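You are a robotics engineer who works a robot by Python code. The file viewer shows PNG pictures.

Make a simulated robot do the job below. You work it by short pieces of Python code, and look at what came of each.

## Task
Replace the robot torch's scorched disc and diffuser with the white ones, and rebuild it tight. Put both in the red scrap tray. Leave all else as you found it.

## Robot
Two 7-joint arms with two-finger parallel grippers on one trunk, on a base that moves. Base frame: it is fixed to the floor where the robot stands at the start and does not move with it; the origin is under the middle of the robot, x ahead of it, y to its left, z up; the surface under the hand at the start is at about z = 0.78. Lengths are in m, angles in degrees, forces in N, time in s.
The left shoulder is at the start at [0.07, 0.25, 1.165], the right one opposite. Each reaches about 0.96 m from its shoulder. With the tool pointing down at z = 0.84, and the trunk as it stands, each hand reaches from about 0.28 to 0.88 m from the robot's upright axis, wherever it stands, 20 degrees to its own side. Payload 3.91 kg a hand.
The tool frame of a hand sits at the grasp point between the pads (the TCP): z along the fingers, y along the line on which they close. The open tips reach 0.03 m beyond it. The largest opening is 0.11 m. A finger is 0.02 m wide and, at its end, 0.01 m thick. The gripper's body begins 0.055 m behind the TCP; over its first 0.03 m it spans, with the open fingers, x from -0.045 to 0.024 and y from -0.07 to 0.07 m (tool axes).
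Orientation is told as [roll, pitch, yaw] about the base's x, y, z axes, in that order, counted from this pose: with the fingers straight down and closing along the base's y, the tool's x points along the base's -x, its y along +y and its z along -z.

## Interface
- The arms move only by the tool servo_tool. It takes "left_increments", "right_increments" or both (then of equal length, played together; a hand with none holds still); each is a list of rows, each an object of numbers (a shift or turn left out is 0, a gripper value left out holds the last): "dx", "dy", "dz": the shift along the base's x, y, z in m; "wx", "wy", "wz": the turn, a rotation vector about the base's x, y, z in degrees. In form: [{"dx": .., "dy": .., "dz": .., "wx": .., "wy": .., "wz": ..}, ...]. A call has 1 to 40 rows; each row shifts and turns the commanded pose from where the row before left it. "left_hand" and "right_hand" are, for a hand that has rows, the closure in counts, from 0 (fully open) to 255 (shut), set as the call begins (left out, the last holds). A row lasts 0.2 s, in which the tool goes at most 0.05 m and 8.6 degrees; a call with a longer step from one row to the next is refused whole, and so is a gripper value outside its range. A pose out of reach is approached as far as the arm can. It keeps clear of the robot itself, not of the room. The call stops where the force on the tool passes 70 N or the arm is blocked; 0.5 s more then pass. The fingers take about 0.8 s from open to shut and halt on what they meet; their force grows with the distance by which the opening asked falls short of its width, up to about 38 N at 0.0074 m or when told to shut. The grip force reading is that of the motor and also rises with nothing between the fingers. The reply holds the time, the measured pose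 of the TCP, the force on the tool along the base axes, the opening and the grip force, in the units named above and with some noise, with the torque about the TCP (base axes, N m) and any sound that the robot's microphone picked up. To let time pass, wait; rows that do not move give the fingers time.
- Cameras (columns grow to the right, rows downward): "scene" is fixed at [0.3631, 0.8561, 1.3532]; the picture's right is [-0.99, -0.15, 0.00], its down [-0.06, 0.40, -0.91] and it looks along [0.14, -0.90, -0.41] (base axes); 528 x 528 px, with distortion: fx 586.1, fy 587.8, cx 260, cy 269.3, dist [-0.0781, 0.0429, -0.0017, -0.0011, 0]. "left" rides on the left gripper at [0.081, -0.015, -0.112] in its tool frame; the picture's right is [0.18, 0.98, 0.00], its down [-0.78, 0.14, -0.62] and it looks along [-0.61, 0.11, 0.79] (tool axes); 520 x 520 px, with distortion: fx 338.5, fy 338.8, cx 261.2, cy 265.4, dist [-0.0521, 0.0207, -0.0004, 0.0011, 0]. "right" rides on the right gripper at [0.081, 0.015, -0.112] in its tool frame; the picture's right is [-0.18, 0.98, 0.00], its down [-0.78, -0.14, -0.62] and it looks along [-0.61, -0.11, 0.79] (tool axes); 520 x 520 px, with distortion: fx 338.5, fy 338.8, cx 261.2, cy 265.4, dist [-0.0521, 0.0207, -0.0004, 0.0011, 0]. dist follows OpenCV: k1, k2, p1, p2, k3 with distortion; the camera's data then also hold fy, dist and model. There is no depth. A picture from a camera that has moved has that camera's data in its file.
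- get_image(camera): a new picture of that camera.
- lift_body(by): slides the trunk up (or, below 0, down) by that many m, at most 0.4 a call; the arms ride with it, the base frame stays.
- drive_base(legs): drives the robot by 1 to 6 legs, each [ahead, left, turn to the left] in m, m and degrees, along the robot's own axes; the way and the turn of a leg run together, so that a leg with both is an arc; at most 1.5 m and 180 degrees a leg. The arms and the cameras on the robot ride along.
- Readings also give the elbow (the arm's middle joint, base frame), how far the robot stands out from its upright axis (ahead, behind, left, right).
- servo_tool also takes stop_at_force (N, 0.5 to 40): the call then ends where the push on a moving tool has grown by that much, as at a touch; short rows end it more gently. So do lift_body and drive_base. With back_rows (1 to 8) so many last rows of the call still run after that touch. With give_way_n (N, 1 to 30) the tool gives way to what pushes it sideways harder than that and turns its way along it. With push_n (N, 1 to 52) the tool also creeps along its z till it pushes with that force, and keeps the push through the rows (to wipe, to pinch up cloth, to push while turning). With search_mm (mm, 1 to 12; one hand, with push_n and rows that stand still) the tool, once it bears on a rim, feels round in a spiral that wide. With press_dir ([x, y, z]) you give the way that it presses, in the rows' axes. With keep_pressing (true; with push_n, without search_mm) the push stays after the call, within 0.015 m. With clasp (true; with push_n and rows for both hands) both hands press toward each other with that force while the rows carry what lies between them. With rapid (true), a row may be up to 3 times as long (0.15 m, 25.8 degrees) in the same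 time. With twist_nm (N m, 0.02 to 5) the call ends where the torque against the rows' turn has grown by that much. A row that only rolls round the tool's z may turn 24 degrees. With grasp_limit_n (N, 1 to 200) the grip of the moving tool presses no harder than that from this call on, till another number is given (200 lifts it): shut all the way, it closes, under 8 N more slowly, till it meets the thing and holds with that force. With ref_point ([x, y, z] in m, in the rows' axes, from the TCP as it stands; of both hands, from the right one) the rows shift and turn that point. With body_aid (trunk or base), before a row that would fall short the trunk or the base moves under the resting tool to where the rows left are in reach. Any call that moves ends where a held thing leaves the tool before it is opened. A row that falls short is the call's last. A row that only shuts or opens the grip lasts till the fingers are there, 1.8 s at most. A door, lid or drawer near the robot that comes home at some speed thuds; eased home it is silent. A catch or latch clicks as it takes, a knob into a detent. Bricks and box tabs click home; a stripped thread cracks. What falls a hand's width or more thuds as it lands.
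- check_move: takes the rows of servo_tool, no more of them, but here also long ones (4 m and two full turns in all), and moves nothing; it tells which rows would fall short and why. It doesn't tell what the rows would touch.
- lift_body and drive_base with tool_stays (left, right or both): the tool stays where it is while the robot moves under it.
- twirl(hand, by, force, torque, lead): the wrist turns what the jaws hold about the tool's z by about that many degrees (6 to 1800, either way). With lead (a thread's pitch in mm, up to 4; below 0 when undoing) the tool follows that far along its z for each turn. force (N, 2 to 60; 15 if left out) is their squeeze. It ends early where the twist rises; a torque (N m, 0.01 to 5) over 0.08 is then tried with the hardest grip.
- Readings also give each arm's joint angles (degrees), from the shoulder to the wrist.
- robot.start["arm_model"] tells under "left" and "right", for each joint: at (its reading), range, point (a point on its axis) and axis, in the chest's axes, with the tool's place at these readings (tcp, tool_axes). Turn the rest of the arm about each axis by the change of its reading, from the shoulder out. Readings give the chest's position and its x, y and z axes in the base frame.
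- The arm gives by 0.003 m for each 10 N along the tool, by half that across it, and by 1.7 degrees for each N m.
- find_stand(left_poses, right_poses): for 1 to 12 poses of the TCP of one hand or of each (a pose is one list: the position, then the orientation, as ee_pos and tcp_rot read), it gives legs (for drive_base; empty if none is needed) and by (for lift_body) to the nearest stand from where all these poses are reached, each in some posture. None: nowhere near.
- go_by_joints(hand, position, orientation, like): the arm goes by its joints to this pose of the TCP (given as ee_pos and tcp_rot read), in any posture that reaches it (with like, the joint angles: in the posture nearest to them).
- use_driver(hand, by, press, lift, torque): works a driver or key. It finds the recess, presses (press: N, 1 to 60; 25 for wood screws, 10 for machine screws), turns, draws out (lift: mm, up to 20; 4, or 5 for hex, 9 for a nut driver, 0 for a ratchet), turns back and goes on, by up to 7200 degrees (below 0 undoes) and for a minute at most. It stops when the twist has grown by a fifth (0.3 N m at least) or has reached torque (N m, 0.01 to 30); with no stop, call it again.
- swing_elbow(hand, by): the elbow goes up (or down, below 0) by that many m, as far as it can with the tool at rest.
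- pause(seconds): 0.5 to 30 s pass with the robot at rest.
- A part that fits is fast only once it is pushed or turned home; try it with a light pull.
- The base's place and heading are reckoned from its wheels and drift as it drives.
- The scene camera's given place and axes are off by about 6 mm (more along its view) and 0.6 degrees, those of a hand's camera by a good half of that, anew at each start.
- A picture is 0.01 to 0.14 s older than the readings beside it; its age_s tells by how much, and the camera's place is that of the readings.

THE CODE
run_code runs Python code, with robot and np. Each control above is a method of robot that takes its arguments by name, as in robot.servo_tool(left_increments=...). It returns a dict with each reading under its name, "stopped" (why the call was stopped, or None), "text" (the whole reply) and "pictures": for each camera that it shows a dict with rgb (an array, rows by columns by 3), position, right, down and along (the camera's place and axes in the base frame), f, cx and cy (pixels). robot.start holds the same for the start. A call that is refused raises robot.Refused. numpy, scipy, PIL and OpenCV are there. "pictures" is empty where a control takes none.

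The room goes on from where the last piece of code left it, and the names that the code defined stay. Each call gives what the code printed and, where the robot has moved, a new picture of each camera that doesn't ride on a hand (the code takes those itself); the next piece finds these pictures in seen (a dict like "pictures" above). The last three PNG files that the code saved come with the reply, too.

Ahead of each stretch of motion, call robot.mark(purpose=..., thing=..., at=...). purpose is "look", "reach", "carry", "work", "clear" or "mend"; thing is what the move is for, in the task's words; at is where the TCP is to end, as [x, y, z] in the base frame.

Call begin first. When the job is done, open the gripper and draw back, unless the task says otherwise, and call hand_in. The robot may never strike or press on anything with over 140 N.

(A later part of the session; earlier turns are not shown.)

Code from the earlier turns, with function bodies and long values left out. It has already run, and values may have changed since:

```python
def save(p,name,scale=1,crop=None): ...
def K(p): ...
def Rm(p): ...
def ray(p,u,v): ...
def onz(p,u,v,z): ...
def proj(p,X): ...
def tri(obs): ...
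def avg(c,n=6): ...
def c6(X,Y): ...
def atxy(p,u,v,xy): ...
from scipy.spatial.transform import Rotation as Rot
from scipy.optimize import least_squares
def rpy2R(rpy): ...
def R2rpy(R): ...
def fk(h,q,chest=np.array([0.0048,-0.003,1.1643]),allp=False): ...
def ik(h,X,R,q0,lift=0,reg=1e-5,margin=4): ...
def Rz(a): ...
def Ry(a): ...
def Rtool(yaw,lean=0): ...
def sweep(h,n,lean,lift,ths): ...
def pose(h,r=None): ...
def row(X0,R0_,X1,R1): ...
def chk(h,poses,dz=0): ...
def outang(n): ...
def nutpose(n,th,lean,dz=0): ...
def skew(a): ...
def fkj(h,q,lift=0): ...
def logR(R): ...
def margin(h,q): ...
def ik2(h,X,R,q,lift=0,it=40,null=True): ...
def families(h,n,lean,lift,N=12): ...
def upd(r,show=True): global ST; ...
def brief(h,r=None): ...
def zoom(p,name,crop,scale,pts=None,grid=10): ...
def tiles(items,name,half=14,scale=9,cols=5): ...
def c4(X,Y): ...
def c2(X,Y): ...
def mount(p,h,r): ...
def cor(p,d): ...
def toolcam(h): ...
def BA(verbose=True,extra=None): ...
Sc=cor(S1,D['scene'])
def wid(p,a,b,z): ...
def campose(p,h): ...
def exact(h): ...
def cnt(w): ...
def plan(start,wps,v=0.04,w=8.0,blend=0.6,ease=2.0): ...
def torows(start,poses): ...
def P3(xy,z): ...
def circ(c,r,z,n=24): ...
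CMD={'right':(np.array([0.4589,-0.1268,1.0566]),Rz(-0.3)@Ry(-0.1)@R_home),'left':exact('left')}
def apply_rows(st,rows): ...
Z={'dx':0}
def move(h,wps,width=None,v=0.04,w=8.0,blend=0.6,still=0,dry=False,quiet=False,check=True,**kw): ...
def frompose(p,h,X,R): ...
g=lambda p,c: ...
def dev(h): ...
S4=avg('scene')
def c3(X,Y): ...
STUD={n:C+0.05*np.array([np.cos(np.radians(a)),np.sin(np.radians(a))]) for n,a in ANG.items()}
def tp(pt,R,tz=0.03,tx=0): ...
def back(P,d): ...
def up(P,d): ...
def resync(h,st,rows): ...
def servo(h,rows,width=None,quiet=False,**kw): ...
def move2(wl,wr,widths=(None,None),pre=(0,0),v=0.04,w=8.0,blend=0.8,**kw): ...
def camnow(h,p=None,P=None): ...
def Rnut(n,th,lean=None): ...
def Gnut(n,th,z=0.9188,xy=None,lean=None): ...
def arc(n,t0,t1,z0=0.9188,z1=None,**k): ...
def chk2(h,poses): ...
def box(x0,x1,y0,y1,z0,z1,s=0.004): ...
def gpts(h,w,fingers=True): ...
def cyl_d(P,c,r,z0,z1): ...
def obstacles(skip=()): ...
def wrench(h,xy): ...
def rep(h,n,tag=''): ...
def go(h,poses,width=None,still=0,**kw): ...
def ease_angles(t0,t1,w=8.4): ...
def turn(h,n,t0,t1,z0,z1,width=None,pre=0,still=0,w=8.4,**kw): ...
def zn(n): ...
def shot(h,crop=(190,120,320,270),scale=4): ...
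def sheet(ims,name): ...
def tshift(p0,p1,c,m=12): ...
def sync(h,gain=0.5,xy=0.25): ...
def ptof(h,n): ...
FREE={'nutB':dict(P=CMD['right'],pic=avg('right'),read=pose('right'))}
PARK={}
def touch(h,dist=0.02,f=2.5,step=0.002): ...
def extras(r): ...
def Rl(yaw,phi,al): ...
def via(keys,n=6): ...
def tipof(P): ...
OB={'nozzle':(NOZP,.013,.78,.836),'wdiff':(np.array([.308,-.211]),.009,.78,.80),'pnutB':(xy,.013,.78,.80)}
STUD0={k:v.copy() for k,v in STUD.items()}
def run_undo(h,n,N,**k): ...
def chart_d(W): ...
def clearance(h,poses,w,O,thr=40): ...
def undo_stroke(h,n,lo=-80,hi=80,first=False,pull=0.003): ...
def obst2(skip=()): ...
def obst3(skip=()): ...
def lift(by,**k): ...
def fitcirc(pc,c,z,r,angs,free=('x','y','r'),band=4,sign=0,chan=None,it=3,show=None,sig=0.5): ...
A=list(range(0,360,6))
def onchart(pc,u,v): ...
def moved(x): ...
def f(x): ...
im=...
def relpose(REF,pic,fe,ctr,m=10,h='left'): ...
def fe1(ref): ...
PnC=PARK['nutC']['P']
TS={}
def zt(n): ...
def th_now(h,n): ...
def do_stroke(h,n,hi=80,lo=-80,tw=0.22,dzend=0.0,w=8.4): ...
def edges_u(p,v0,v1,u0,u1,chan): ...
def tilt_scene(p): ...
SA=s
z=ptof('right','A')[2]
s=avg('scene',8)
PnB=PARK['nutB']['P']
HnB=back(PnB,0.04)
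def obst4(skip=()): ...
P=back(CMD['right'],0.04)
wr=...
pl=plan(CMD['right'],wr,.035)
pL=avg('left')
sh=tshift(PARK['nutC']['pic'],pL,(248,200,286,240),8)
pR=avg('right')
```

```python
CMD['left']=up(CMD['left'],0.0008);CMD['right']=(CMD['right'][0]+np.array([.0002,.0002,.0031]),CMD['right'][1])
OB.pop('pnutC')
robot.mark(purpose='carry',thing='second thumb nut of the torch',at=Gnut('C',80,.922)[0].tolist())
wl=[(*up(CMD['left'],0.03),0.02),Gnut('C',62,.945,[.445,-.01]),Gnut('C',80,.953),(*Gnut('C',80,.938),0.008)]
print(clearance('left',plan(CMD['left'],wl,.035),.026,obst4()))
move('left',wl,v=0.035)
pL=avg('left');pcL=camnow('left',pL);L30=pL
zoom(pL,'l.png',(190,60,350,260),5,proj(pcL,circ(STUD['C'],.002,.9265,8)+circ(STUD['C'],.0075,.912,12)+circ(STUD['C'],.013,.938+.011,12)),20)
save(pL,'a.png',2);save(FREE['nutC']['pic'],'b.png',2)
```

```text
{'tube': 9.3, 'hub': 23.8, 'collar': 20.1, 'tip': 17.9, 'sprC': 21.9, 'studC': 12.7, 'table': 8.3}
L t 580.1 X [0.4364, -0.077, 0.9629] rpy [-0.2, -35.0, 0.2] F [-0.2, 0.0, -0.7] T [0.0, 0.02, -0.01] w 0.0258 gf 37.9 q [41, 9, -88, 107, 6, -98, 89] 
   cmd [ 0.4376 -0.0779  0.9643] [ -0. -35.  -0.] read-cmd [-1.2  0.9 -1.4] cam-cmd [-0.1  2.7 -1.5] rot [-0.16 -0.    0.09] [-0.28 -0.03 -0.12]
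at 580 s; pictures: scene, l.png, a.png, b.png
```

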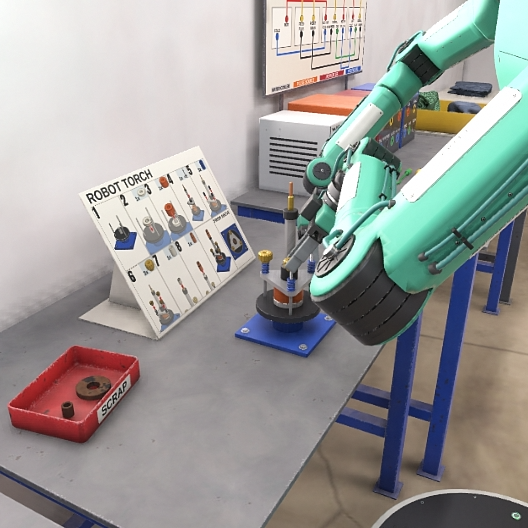

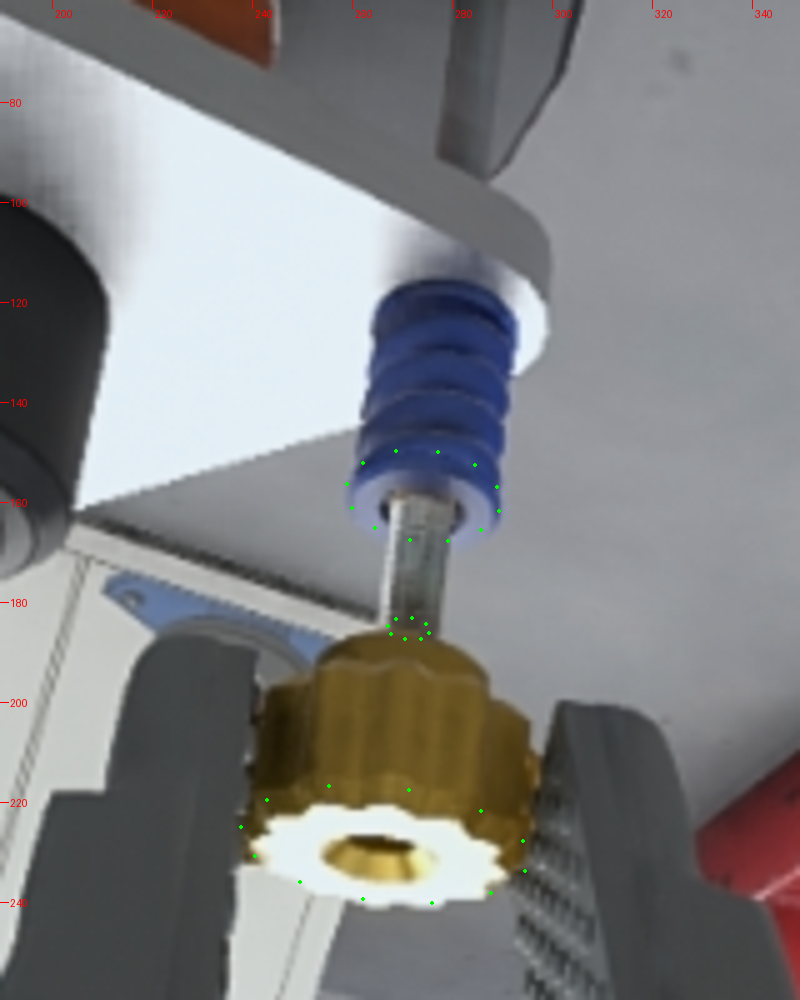

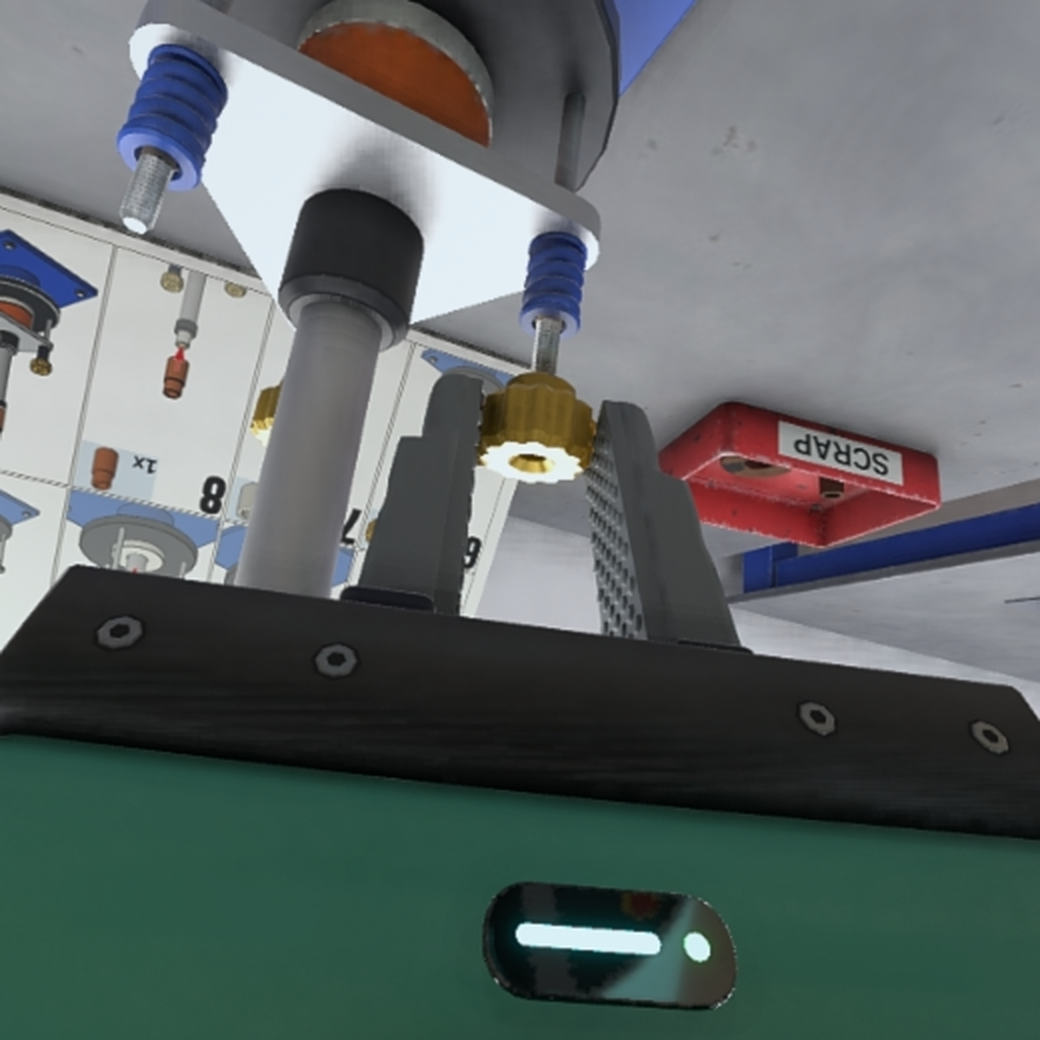

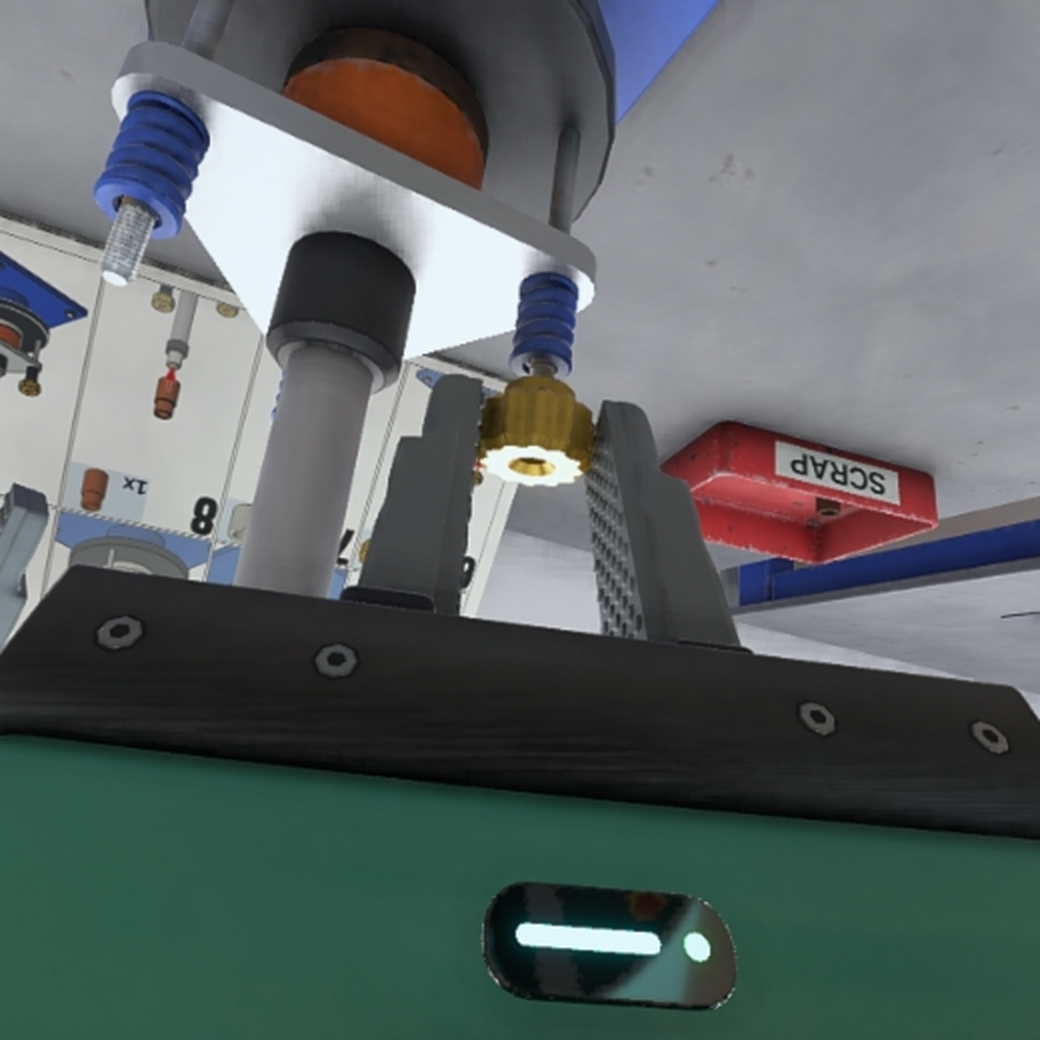

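```python
def relpose2(h,REF,pic,pts,ctr,half=9,m=7):
    """pts: 3D points; templates are taken from REF round each and sought near their predicted place"""
    ref=camnow(h,REF['pic'],REF['P']);cur=camnow(h,pic);ob=[]
    for X in pts:
        u,v=proj(ref,X)[0];u1,v1=proj(cur,X)[0];iu,iv=int(round(u)),int(round(v));du,dv=int(round(u1-u)),int(round(v1-v))
        if min(iu,iv,iu+du,iv+dv)<half+m or max(iu,iv,iu+du,iv+dv)>519-half-m: continue
        q=dict(rgb=np.roll(pic['rgb'],(-dv,-du),(0,1)))
        sh=tshift(REF['pic'],q,(iu-half,iv-half,iu+half+1,iv+half+1),m)
        if sh[2]>.8: ob.append((X,sh[:2]+(du,dv)))
    P=CMD[h]
    def mv(x):
        Rr=Rot.from_rotvec(x[3:]).as_matrix();return (ctr+Rr@(P[0]-ctr)+x[:3],Rr@P[1])
    def f(x):
        pc=camnow(h,pic,mv(x));return np.r_[np.ravel([(proj(pc,X)[0]-proj(ref,X)[0]-sh)/.25 for X,sh in ob]),x[:3]/.002,x[3:]/.006]
    so=least_squares(f,np.zeros(6),x_scale=1e-3,loss='soft_l1');print(len(ob),'true-cmd mm',(so.x[:3]*1e3).round(2),'sd',(np.sqrt(np.diag(np.linalg.inv(so.jac.T@so.jac)))[:3]*1e3).round(2),'deg',np.degrees(so.x[3:]).round(2),'res',(so.fun[:-6]*.25).round(1));return so.x
ref=camnow('left',FREE['nutC']['pic'],FREE['nutC']['P'])
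pts=[onz(ref,*c2(116,276),.9265),onz(ref,*c2(569,130),.84),onz(ref,*c2(735,167),.78),onchart(ref,*c2(162,298)),onchart(ref,*c2(168,395)),onchart(ref,*c2(95,487)),onchart(ref,*c2(204,515)),onchart(ref,*c2(30,386)),onz(ref,*c2(800,468),.80),onz(ref,*c2(880,483),.80),onz(ref,*c2(928,478),.782)]
print(pts[:2])
x=relpose2('left',FREE['nutC'],L30,pts,P3(STUD['C'],.93))
print(FREE['nutC']['P'][0],CMD['left'][0])
```

```text
[array([ 0.4214, -0.1591,  0.9265]), array([ 0.4514, -0.0782,  0.84  ])]
9 true-cmd mm [ 0.38 -0.46 -0.41] sd [0.17 0.16 0.29] deg [ 0.12 -0.21 -0.31] res [ 0.   0.1 -0.1 -0.4  0.1 -0.1 -0.2  0.2 -0.  -0.   0.1 -0.   0.   0.1
  0.1  0.3 -0.3 -0.2]
[ 0.4376 -0.0779  0.9512] [ 0.4376 -0.0779  0.9643]
at 580 s; pictures: none, as the robot has not moved
```

```python
d=np.array([-.00045,.00035]);STUD['C']=STUD['C']+d
servo('left',[{'dx':d[0],'dy':d[1],'dz':-.001}]+[{'dz':-.002}]*10,stop_at_force=3);print(ptof('left','C'));rep('left','C')
def start_thread(h,n):
    z0=ptof(h,n)[2];assert z0<.9255,z0
    TS[n]=dict(z=z0,turned=0)
    a,s=ease_angles(80,-80)
    poses=[Gnut(n,t,z0-0.0012*min(1,f*8+.3)-0.0010*f) for t,f in zip(a,s)]
    r=go(h,poses,still=2,twist_nm=0.3);rep(h,n,'end');TS[n]['turned']=80-th_now(h,n)
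    if not r['stopped']:
        servo(h,[{'dz':.002},{'dz':.0018},Z,Z],quiet=True);rep(h,n,'pull')
robot.mark(purpose='work',thing='second thumb nut of the torch',at=Gnut('C',-80,.921)[0].tolist())
start_thread('left','C')
p,im=shot('left',(210,110,330,270),5);im.save('l.png')
```

```text
L t 581.5 X [0.4356, -0.076, 0.9586] rpy [-0.2, -35.0, 0.1] F [0.3, -0.2, -0.7] T [-0.02, -0.02, 0.04] w 0.0258 gf 38.0 q [41, 9, -88, 107, 6, -97, 89] 
  >> ["stopped in row 5 (left hand): the force on the tool changed by as much as was asked; the commanded pose now lies on the row's line, as far along as the tool got"]
[ 0.4519 -0.0776  0.9324]
 t 581.5 F [ 0.3 -0.2 -0.7] Tnut [-0.01 -0.02  0.04] w 0.0258 gf 38.0 dX [-1.5  1.6 -0. ] dR [-0.2 -0.  -0. ] q [41, 9, -88, 107, 6, -97, 89]
Traceback (most recent call last):
  File "code95", line 13, in <module>
    start_thread('left','C')
    ~~~~~~~~~~~~^^^^^^^^^^^^
  File "code95", line 5, in start_thread
    z0=ptof(h,n)[2];assert z0<.9255,z0
                           ^^^^^^^^
AssertionError: 0.93235
at 582 s; pictures: scene
```

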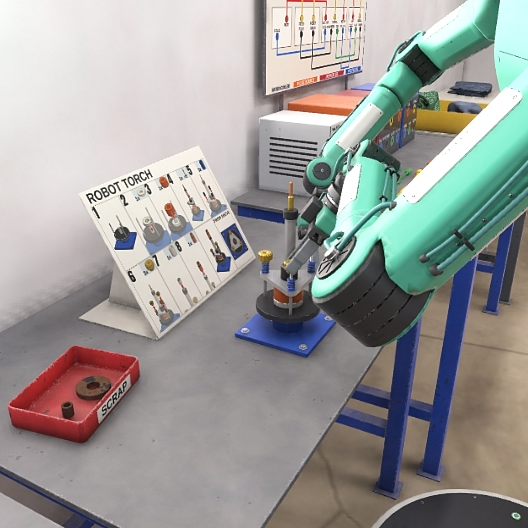

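```python
L31=avg('left',8);s=avg('scene',10)
sheet([zoom(q,None,(225,140,315,255),6,None,10) for q in (FREE['nutC']['pic'],L31)],'l.png')
zoom(s,'s.png',(272,250,312,295),20,proj(Sc,[P3(STUD0['C'],z) for z in (.912,.92,.9265,.935,.943)]),5)
save(avg('right'),'r.png',2)
x=relpose2('left',FREE['nutC'],L31,pts,P3(STUD['C'],.93))
for q,P in ((FREE['nutC']['pic'],FREE['nutC']['P']),(L31,CMD['left'])):
    pc=camnow('left',q,P);g=P[0]+P[1]@np.array([.003,0,.03])
    print(g,fitcirc(pc,g[:2],g[2]+.011,.0053,A,free=('x','y','z'),sign=1,band=3))
```

```text
9 true-cmd mm [ 0.29 -0.71  0.72] sd [0.16 0.15 0.26] deg [ 0.08 -0.32 -0.31] res [-0.1 -0.1  0.1  0.1  0.  -0.  -0.1  0.1  0.  -0.2  0.   0.1 -0.   0.1
 -0.  -0.  -0.  -0.1]
[ 0.4523 -0.0779  0.9249] (array([ 0.455 , -0.0777,  0.9367,  0.0053]), 0.15)
[ 0.4519 -0.0776  0.9324] (array([ 0.4525, -0.0776,  0.9442,  0.0053]), 0.11)
at 582 s; pictures: l.png, s.png, r.png
```

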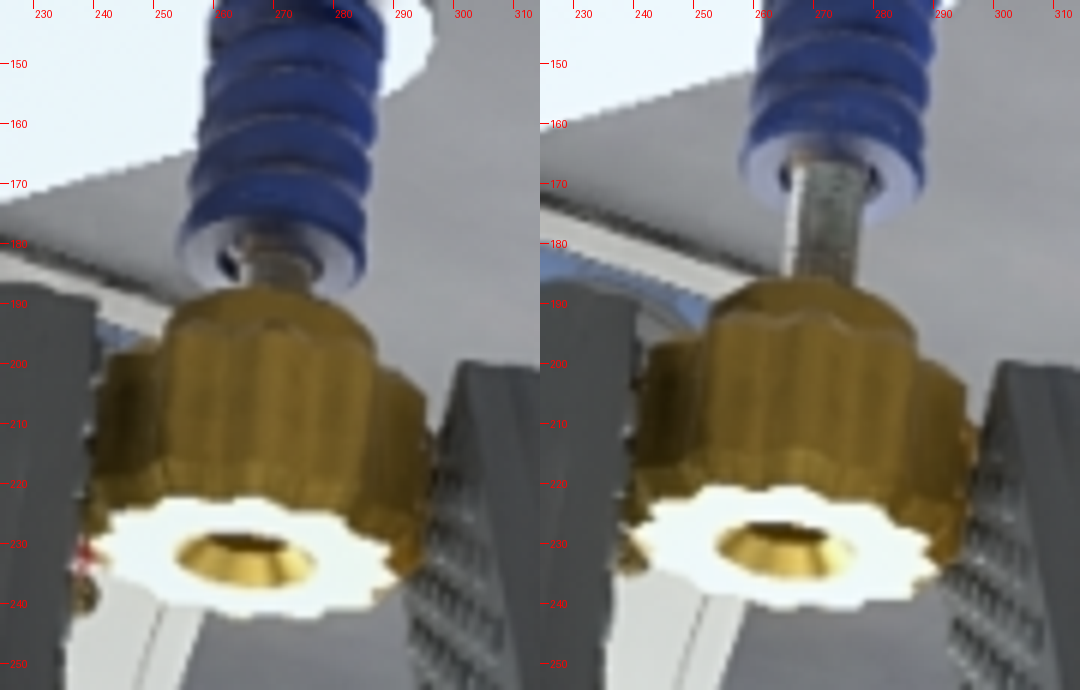

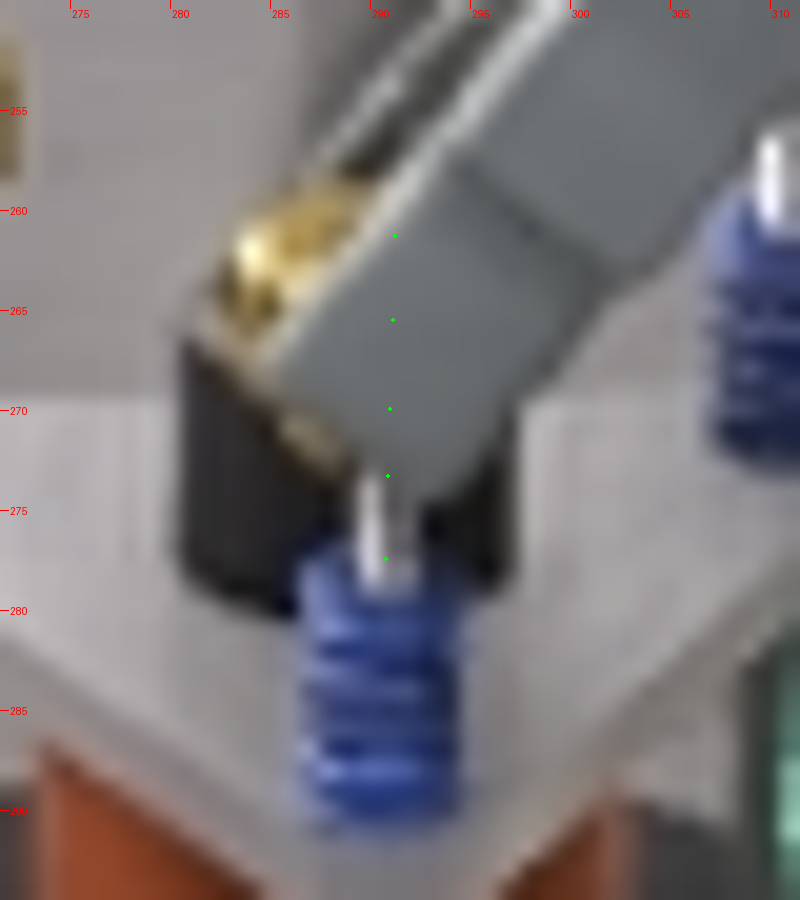

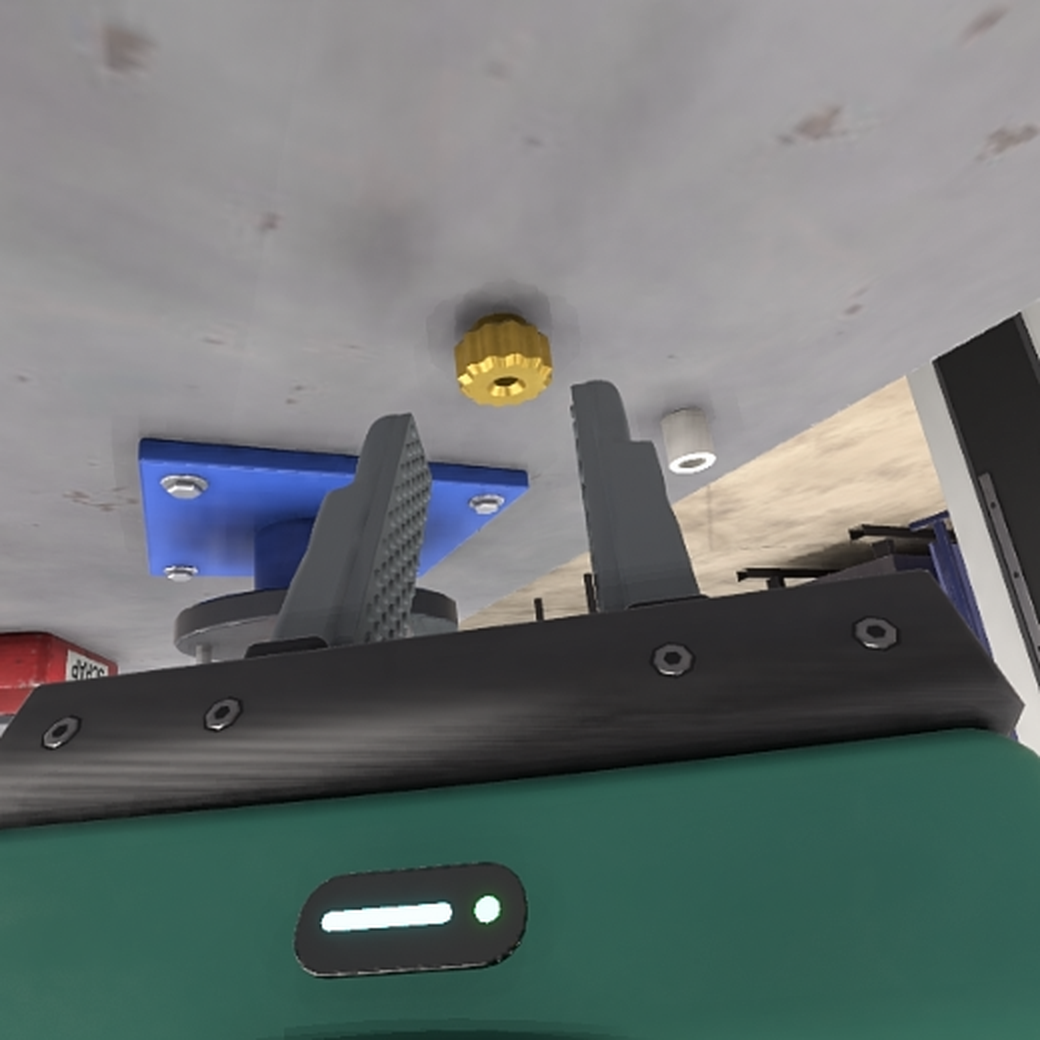

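```python
def yel(p): r=p['rgb'].astype(float);return (r[...,0]+r[...,1])/2-r[...,2]
np.set_printoptions(linewidth=200)
print(np.arange(279,292))
print('now');print(np.c_[np.arange(259,274),yel(s)[259:274,279:292].round().astype(int)])
print('orig');print(np.c_[np.arange(266,281),yel(S4)[266:281,279:292].round().astype(int)])
X,R=CMD['left']
fp=[X+R@np.array(v) for v in [(.01,.0229,.03),(-.01,.0229,.03),(.01,.0129,.03),(-.01,.0129,.03)]]
print(proj(Sc,fp))
```

```text
[279 280 281 282 283 284 285 286 287 288 289 290 291]
now
[[259   2   2   2   4   5   8  16  25  35  41  36  23   9]
 [260   2   2   4   4   9  21  37  52  61  59  44  24   7]
 [261   2   2   3   7  18  38  58  72  72  58  34  14   1]
 [262   3   3   4  10  26  44  70  78  68  44  19   3  -3]
 [263   2   3   4  12  31  55  70  68  50  26   6  -2  -5]
 [264   2   3   4  14  34  56  61  48  28  10  -1  -5  -6]
 [265   2   4   6  15  35  50  45  28  10   0  -4  -6  -5]
 [266   3   2   5  14  32  40  30  12   0  -4  -6  -6  -6]
 [267   2   2   4  10  26  31  18   4  -4  -6  -5  -5  -5]
 [268   2   0   0   7  17  22  13   2  -3  -6  -6  -5  -5]
 [269   1  -1   0   3  10  14  12   6   0  -4  -5  -5  -5]
 [270   0  -1  -1   0   3   8  12  13   9   2  -2  -4  -4]
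 [271   1   0   0  -1   0   4  10  19  20  12   2  -2  -4]
 [272   0   0   0  -1   0   1   6  16  21  17   8   1  -2]
 [273   0   0  -1  -1   0   0   2   8  12  14  10   2  -2]]
orig
[[266   2   3   3   3   4   6  14  22  29  36  42  48  50]
 [267   2   2   2   4   8  18  34  48  60  68  74  79  80]
 [268   2   2   2   4  14  34  56  73  82  87  90  92  94]
 [269   2   0   2   6  22  48  70  84  90  92  94  93  92]
 [270   1   0   2   8  28  58  67  88  90  92  96  96  94]
 [271   0   0   2   9  32  62  82  88  84  88 100 102 102]
 [272   0   0   2   9  30  62  80  84  87  93  99 102 102]
 [273   0   0   0   8  30  58  75  80  83  86  90  94  94]
 [274   0   0   0   8  26  53  72  78  80  81  83  84  85]
 [275   0   0   0   6  22  45  64  74  77  78  78  79  80]
 [276   0   0   1   3  12  30  50  62  70  74  76  77  77]
 [277   0   0   0   1   4  15  30  46  57  64  69  71  72]
 [278   1   0   0   1   2   5  14  26  39  48  54  60  62]
 [279   0   0   0   0   0   1   5   8  13  20  30  37  40]
 [280   0   0   0   0   0   0  -1  -7 -14 -16 -10  -4   0]]
[[292.7835 274.5644]
 [283.4248 267.8628]
 [293.3476 272.1474]
 [284.0734 265.4988]]
at 582 s; pictures: none, as the robot has not moved
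```

```python
d=np.array([-.0007,.0004]);STUD['C']=STUD['C']+d
robot.mark(purpose='carry',thing='second thumb nut of the torch',at=Gnut('C',80,.922)[0].tolist())
servo('left',[{'dx':d[0],'dy':d[1],'dz':.0008},Z]+[{'dz':-.0015}]*11,stop_at_force=5);print(ptof('left','C'));rep('left','C')
p,im=shot('left',(210,110,330,270),5);im.save('l.png')
```

```text
L t 584.6 X [0.4355, -0.0755, 0.9492] rpy [-0.2, -35.0, 0.1] F [0.3, 0.1, 0.1] T [0.0, -0.01, -0.03] w 0.0258 gf 38.0 q [40, 10, -88, 106, 5, -96, 89] 
  >> ["stopped in row 13 (left hand): the force on the tool changed by as much as was asked; the commanded pose now lies on the row's line, as far along as the tool got"]
[ 0.4512 -0.0772  0.9225]
 t 584.6 F [0.3 0.1 0.1] Tnut [-0.   -0.   -0.03] w 0.0258 gf 38.0 dX [-0.9  1.7  0.4] dR [-0.2 -0.  -0. ] q [40, 10, -88, 106, 5, -96, 89]
at 585 s; pictures: scene, l.png
```

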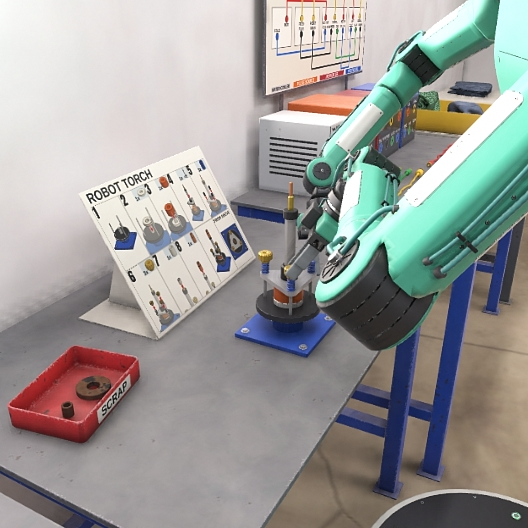

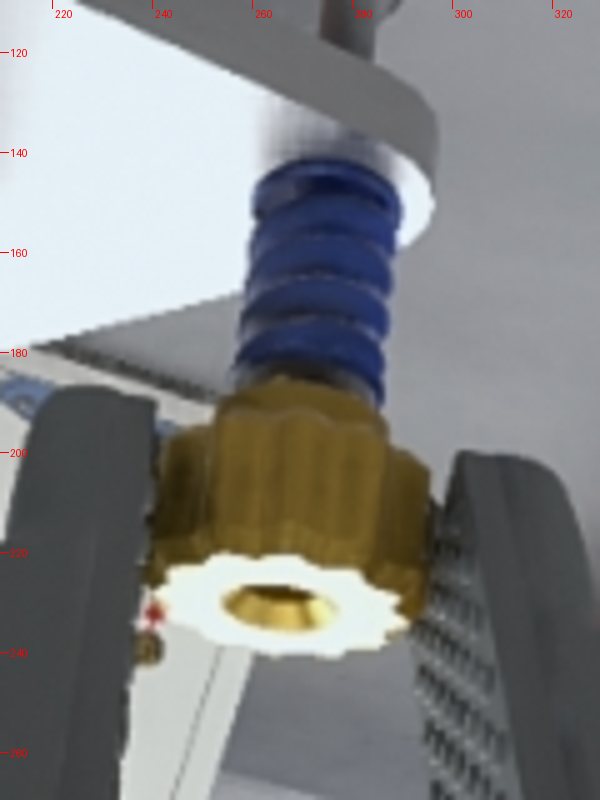

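```python
def start_thread(h,n,axis):
    z0=ptof(h,n)[2];assert z0<.9255,z0
    TS[n]=dict(z=z0,turned=0);STUD[n]=np.array(axis)
    a,s=ease_angles(80,-80);P=CMD[h];c=P3(axis,0)
    poses=[(c+Rz(t-80)@(P[0]-c)+[0,0,-0.0012*min(1,f*8+.3)-0.0010*f],Rz(t-80)@P[1]) for t,f in zip(a,s)]
    r=go(h,poses,still=2,twist_nm=0.3);rep(h,n,'end');TS[n]['turned']=80-th_now(h,n)
    if not r['stopped']:
        servo(h,[{'dz':.002},{'dz':.0018},Z,Z],quiet=True);rep(h,n,'pull')
robot.mark(purpose='work',thing='second thumb nut of the torch',at=Gnut('C',-80,.921)[0].tolist())
start_thread('left','C',[.4516,-.0773])
p,im=shot('left',(210,110,330,270),5);im.save('l.png')
```

```text
end t 589.4 F [-0.4 -1.   7.5] Tnut [0.05 0.08 0.03] w 0.0257 gf 37.9 dX [-0.7  0.4  0.9] dR [ 0.2  0.2 -0.1] q [72, 8, -108, 75, 114, -69, -102]
pull t 590.3 F [ 1.  -2.4 -2.8] Tnut [ 0.05  0.12 -0.04] w 0.0257 gf 38.2 dX [-0.8  0.3 -2.8] dR [ 0.3 -0.  -0.1] q [72, 8, -108, 76, 114, -69, -101]
at 590 s; pictures: scene, l.png
```

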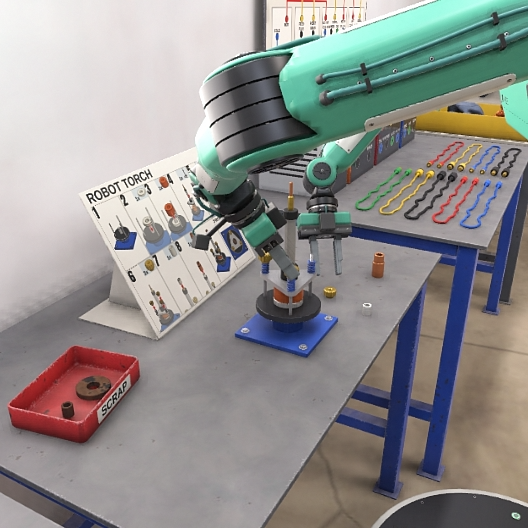

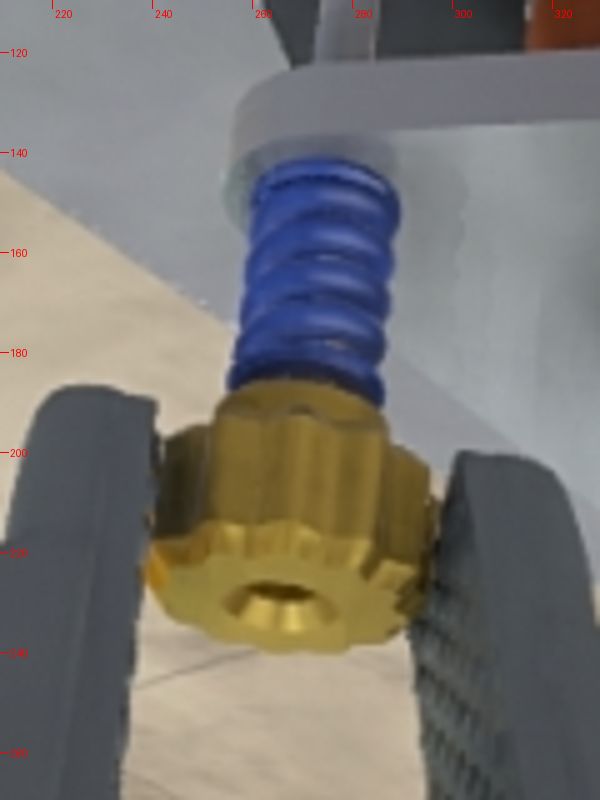

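```python
STUD['C']=STUD['C']+np.array([0,-.0002]);TS['C']['z']-=0.0004
for k in range(5):
    r=do_stroke('left','C',dzend=0.0003)
    if r['stopped']: break
print(tilt_scene(avg('scene',8)))
if not r['stopped']:
    r=do_stroke('left','C',lo=-55,dzend=0.0003,tw=0.18,w=5)
s=avg('scene',8);print(tilt_scene(s),th_now('left','C'))
p,im=shot('left',(210,110,330,270),5);im.save('l.png')
```

```text
sync [-1.   1.8 -1.4] grip t 596.8 F [-0.1 -2.6  0.5] Tnut [ 0.08 -0.01  0.04] w 0.0245 gf 38.3 dX [-1.8  0.9 -0.5] dR [-0.2  0.3  0.1] q [41, 10, -89, 105, 7, -96, 90]
end 320 t 601.6 F [ 1.7 -2.4  0.3] Tnut [ 0.12 -0.05 -0.02] w 0.0245 gf 37.8 dX [ 0.8  1.  -2.1] dR [ 0.4 -0.1 -0. ] q [73, 7, -110, 75, 116, -68, -102]
sync [-1.2  2.1  0.8] grip t 608.3 F [-0.3 -0.1  0.1] Tnut [ 0.03 -0.02 -0.04] w 0.0259 gf 37.6 dX [-1.9  1.8  0.7] dR [-0.4  0.3 -0.3] q [43, 10, -91, 106, 8, -95, 91]
end 480 t 613.0 F [ 3.9 -2.6 -1. ] Tnut [0.06 0.03 0.02] w 0.0259 gf 38.6 dX [-2.1  0.3 -0.6] dR [ 0.5  0.2 -0. ] q [73, 7, -109, 75, 116, -68, -102]
sync [-1.3  2.  -0.2] grip t 619.3 F [0.5 0.1 0.4] Tnut [-0.02 -0.05  0.01] w 0.0243 gf 38.0 dX [-1.8  0.6 -0.4] dR [-0.2 -0.   0.2] q [43, 9, -91, 105, 8, -95, 92]
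end 640 t 624.0 F [ 0.8 -2.4  0.6] Tnut [ 0.08 -0.03 -0.01] w 0.0243 gf 38.1 dX [-0.2  1.3 -0.8] dR [ 0.6  0.  -0.1] q [74, 7, -110, 75, 117, -68, -102]
sync [-2.3  2.6  1.8] grip t 629.9 F [ 0.8 -0.5  3.5] Tnut [0.   0.09 0.03] w 0.0259 gf 37.8 dX [-1.8  0.9  2.2] dR [-0.2 -0.   0.2] q [43, 9, -91, 105, 7, -96, 92]
end 800 t 634.6 F [ 2.5 -0.9  2. ] Tnut [0.   0.06 0.  ] w 0.0259 gf 38.5 dX [-1.3  0.4  0.7] dR [0.5 0.3 0.2] q [73, 7, -110, 75, 116, -68, -102]
sync [-0.2  1.9  0.6] grip t 640.5 F [ 0.5 -1.9  0.1] Tnut [0.05 0.01 0.03] w 0.0244 gf 38.1 dX [-0.7  0.9  0.8] dR [-0.3  0.4 -0.2] q [42, 10, -90, 105, 7, -95, 91]
end 960 t 645.2 F [ 0.5 -3.2 -0.3] Tnut [ 0.04 -0.07 -0.03] w 0.0244 gf 38.6 dX [-0.5 -0.4  1. ] dR [0.6 0.2 0. ] q [74, 7, -111, 75, 117, -68, -102]
(290.7, 290.24)
sync [-0.5  1.8  0.2] grip t 651.2 F [ 0.7 -0.9  0. ] Tnut [-0.01 -0.01  0.06] w 0.0259 gf 38.0 dX [-1.1  0.8  0.2] dR [-0.2  0.5  0. ] q [43, 10, -91, 105, 8, -95, 92]
  >> ['stopped in row 29 (left hand): the torque grew by the amount asked; the commanded pose is now the measured one']
end 1093 t 657.6 F [ 0.7 -0.8  0.8] Tnut [ 0.02  0.03 -0.06] w 0.0259 gf 37.5 dX [-0.6  0.6 -0.5] dR [ 0.5  0.3 -0. ] q [73, 15, -111, 86, 112, -50, -77]
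(290.88, 290.5) -53.37499999999998
at 658 s; pictures: scene, l.png
```

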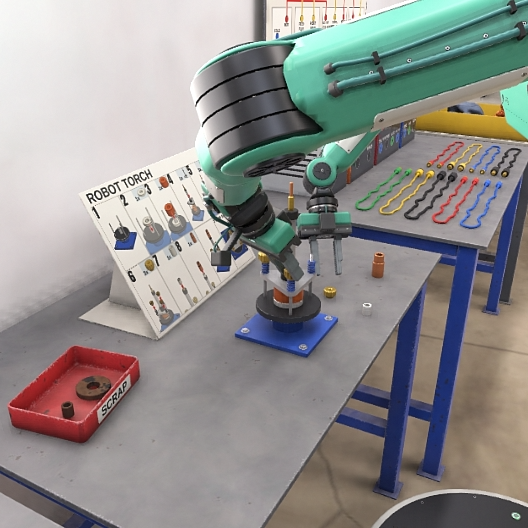

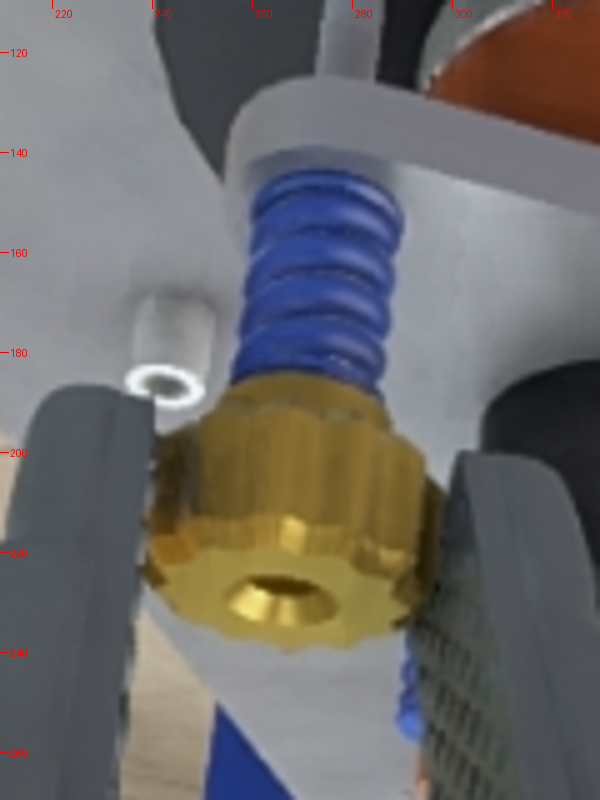

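```python
servo('left',[Z]*2,width=0.036,quiet=True)
robot.mark(purpose='reach',thing='third thumb nut of the torch',at=PnB[0].tolist())
move('right',[(*up(PnB,.0003),0.014)])
pR=avg('right');print('before grip',tshift(PARK['nutB']['pic'],pR,(232,200,266,242),8))
zoom(pR,'r.png',(190,140,330,280),5,None,20)
```

```text
R t 659.9 X [0.3882, -0.2879, 0.8109] rpy [0.2, -35.2, 104.6] F [-0.4, -0.1, 0.0] T [0.0, 0.02, 0.01] w 0.0355 gf 0.1 q [40, 59, -91, 93, 105, -40, -93] 
   cmd [ 0.3888 -0.2892  0.8124] [  0. -35. 105.] read-cmd [-0.6  1.3 -1.5] cam-cmd [ 0.2  0.8 -0.7] rot [ 0.15  0.21 -0.28] [ 0.13  0.25 -0.14]
before grip [1.23 2.87 0.96]
at 660 s; pictures: scene, r.png
```

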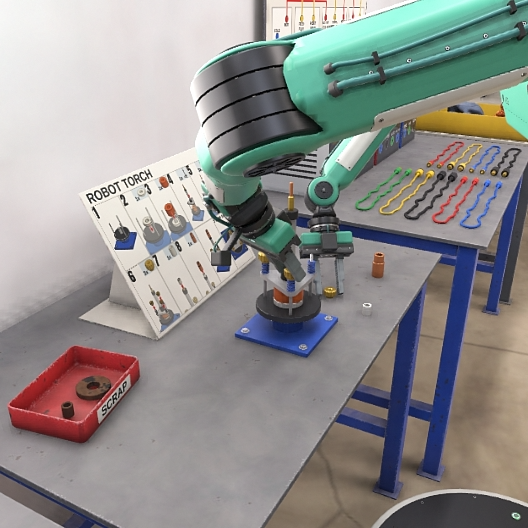

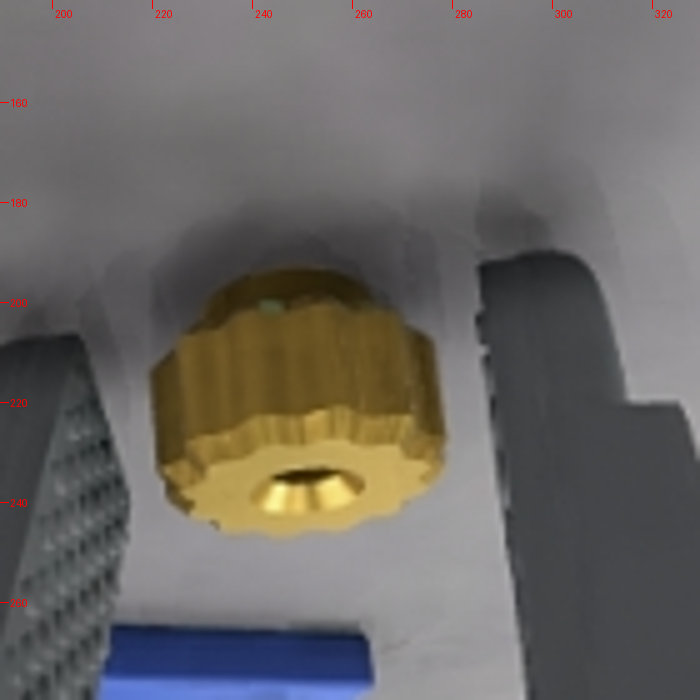

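```python
yt=CMD['right'][1][:,1]
CMD['right']=(CMD['right'][0]+np.array([0,0,-.0012])-.0005*yt,CMD['right'][1])
go('right',[up(PnB,.0003)],width=0,still=2,grasp_limit_n=200)
pR=avg('right');sh=tshift(PARK['nutB']['pic'],pR,(232,200,266,242),8);print(sh,'base',tshift(PARK['nutB']['pic'],pR,(240,258,270,280),8))
OB.pop('pnutB')
robot.mark(purpose='carry',thing='third thumb nut of the torch',at=Gnut('B',80,.922)[0].tolist())
wr=[(*up(CMD['right'],0.03),0.02),Gnut('B',72,.945,[.405,-.235]),Gnut('B',80,.953),(*Gnut('B',80,.937),0.008)]
print(clearance('right',plan(CMD['right'],wr,.035),.026,obst4()))
move('right',wr,v=0.035)
pR=avg('right',8);pcR=camnow('right',pR);R30=pR
zoom(pR,'r.png',(170,60,330,260),5,proj(pcR,circ(STUD['B'],.002,.9265,8)+circ(STUD['B'],.0075,.912,12)+circ(STUD['B'],.013,.937+.011,12)),20)
s=avg('scene',10);zoom(s,'s.png',(292,235,332,280),20,proj(Sc,[P3(STUD0['B'],z) for z in (.912,.92,.9265,.935,.943)]),5)
save(avg('left'),'l.png',2)
```

```text
[0.51 3.01 0.98] base [0.3  0.04 0.99]
{'tube': 10.4, 'hub': 23.6, 'collar': 20.7, 'tip': 19.0, 'sprB': 21.0, 'studB': 12.3, 'table': 6.8}
R t 663.3 X [0.4292, -0.1705, 0.9633] rpy [0.5, -35.2, 119.3] F [0.2, 0.8, -1.0] T [0.01, -0.06, 0.01] w 0.0242 gf 38.5 q [57, 53, -90, 108, 98, -58, -76] 
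   cmd [ 0.4292 -0.1713  0.9633] [  0. -35. 120.] read-cmd [0.  0.8 0. ] cam-cmd [ 1.1 -0.5  2.1] rot [-0.03  0.45 -0.41] [ 0.17  0.5  -0.29]
at 663 s; pictures: scene, r.png, s.png, l.png
```

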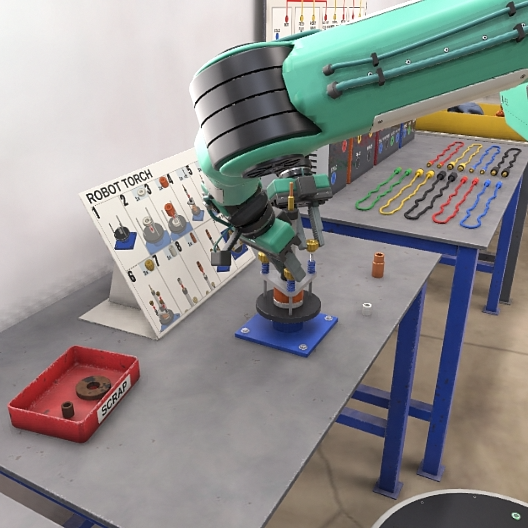

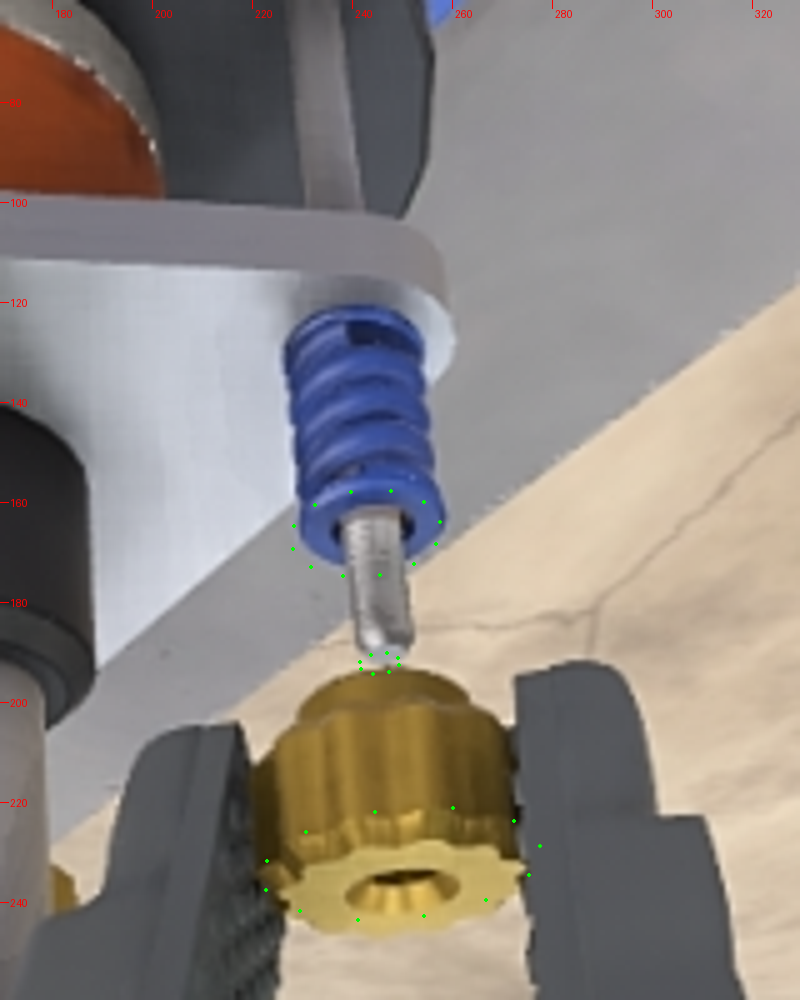

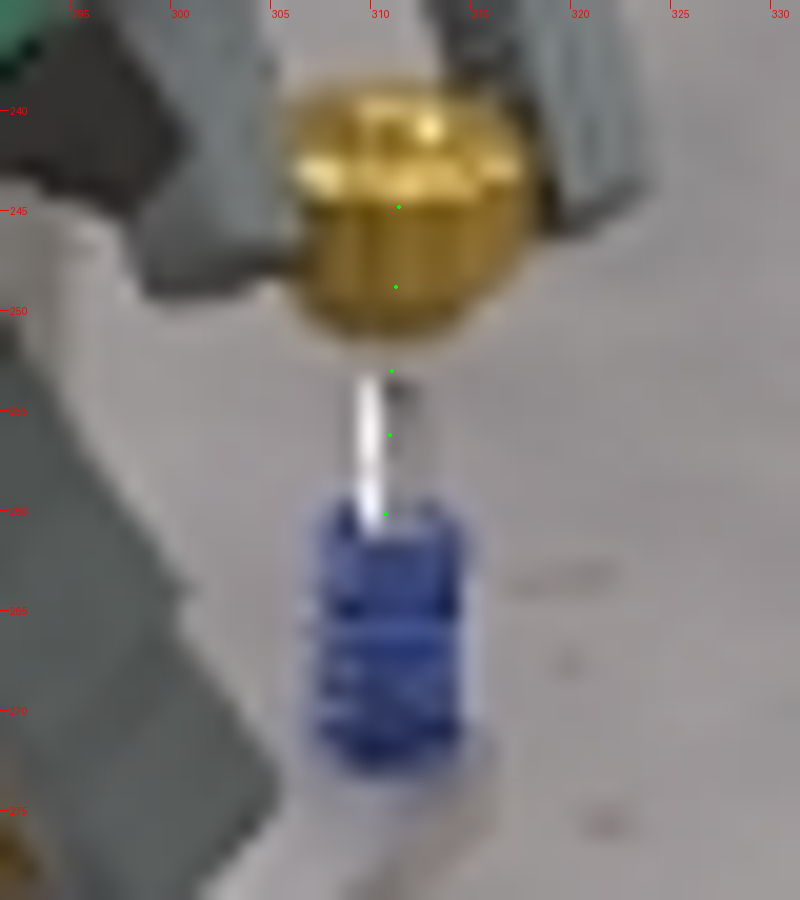

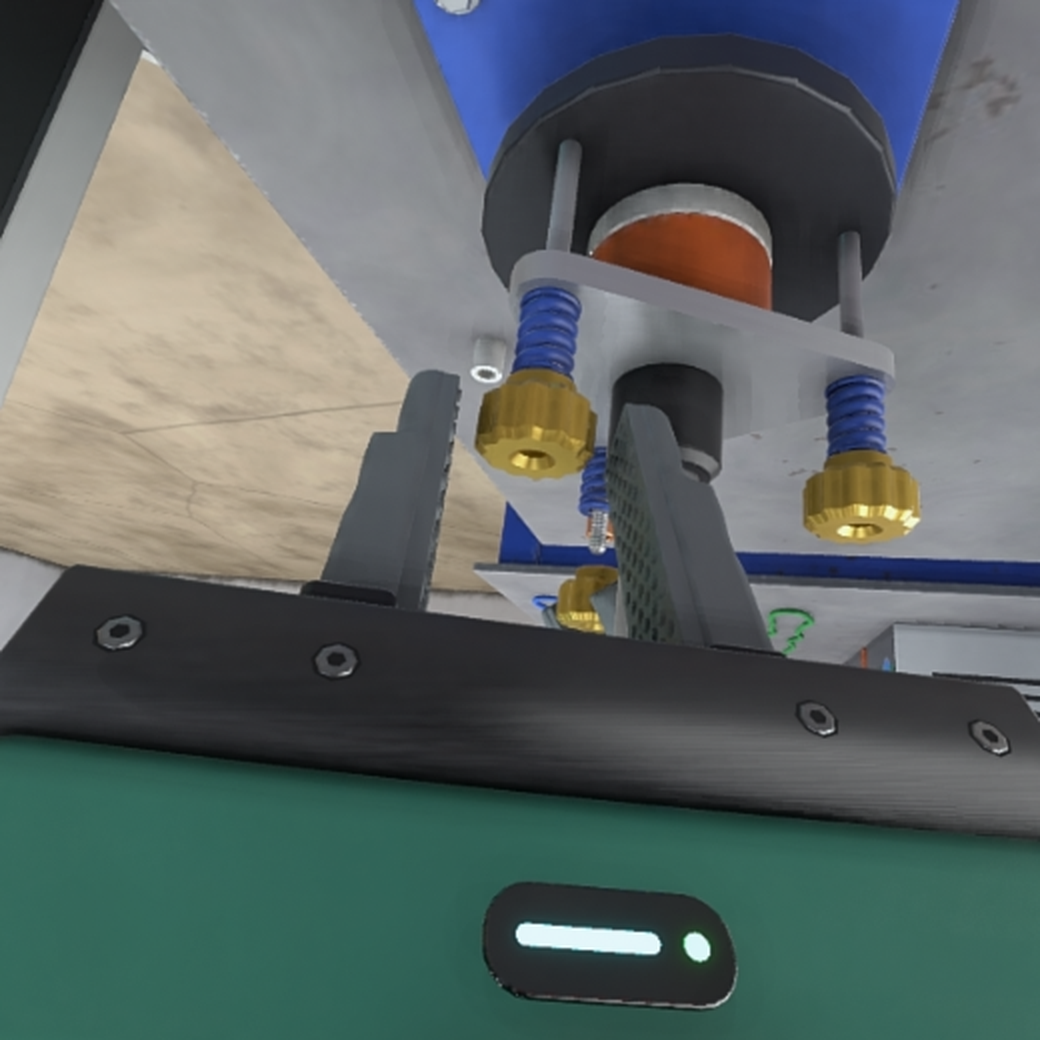

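```python
pL=avg('left',10);pcL=camnow('left',pL)
sb=onz(pcL,298.6,274.3,.9265)
zoom(pL,'l.png',(270,245,325,320),13,proj(pcL,[P3(sb[:2],z) for z in (.90,.912,.92,.9265,.932,.937,.943,.949)]),5)
zoom(R30,'r.png',(215,165,285,250),12,proj(pcR,[P3(onz(pcR,246.4,190.3,.9265)[:2],z) for z in (.912,.92,.9265,.932,.937,.943,.949)]),5)
print(sb,onz(pcR,246.4,190.3,.9265))
```

```text
[ 0.4233 -0.1572  0.9265] [ 0.4219 -0.1603  0.9265]
at 663 s; pictures: l.png, r.png
```

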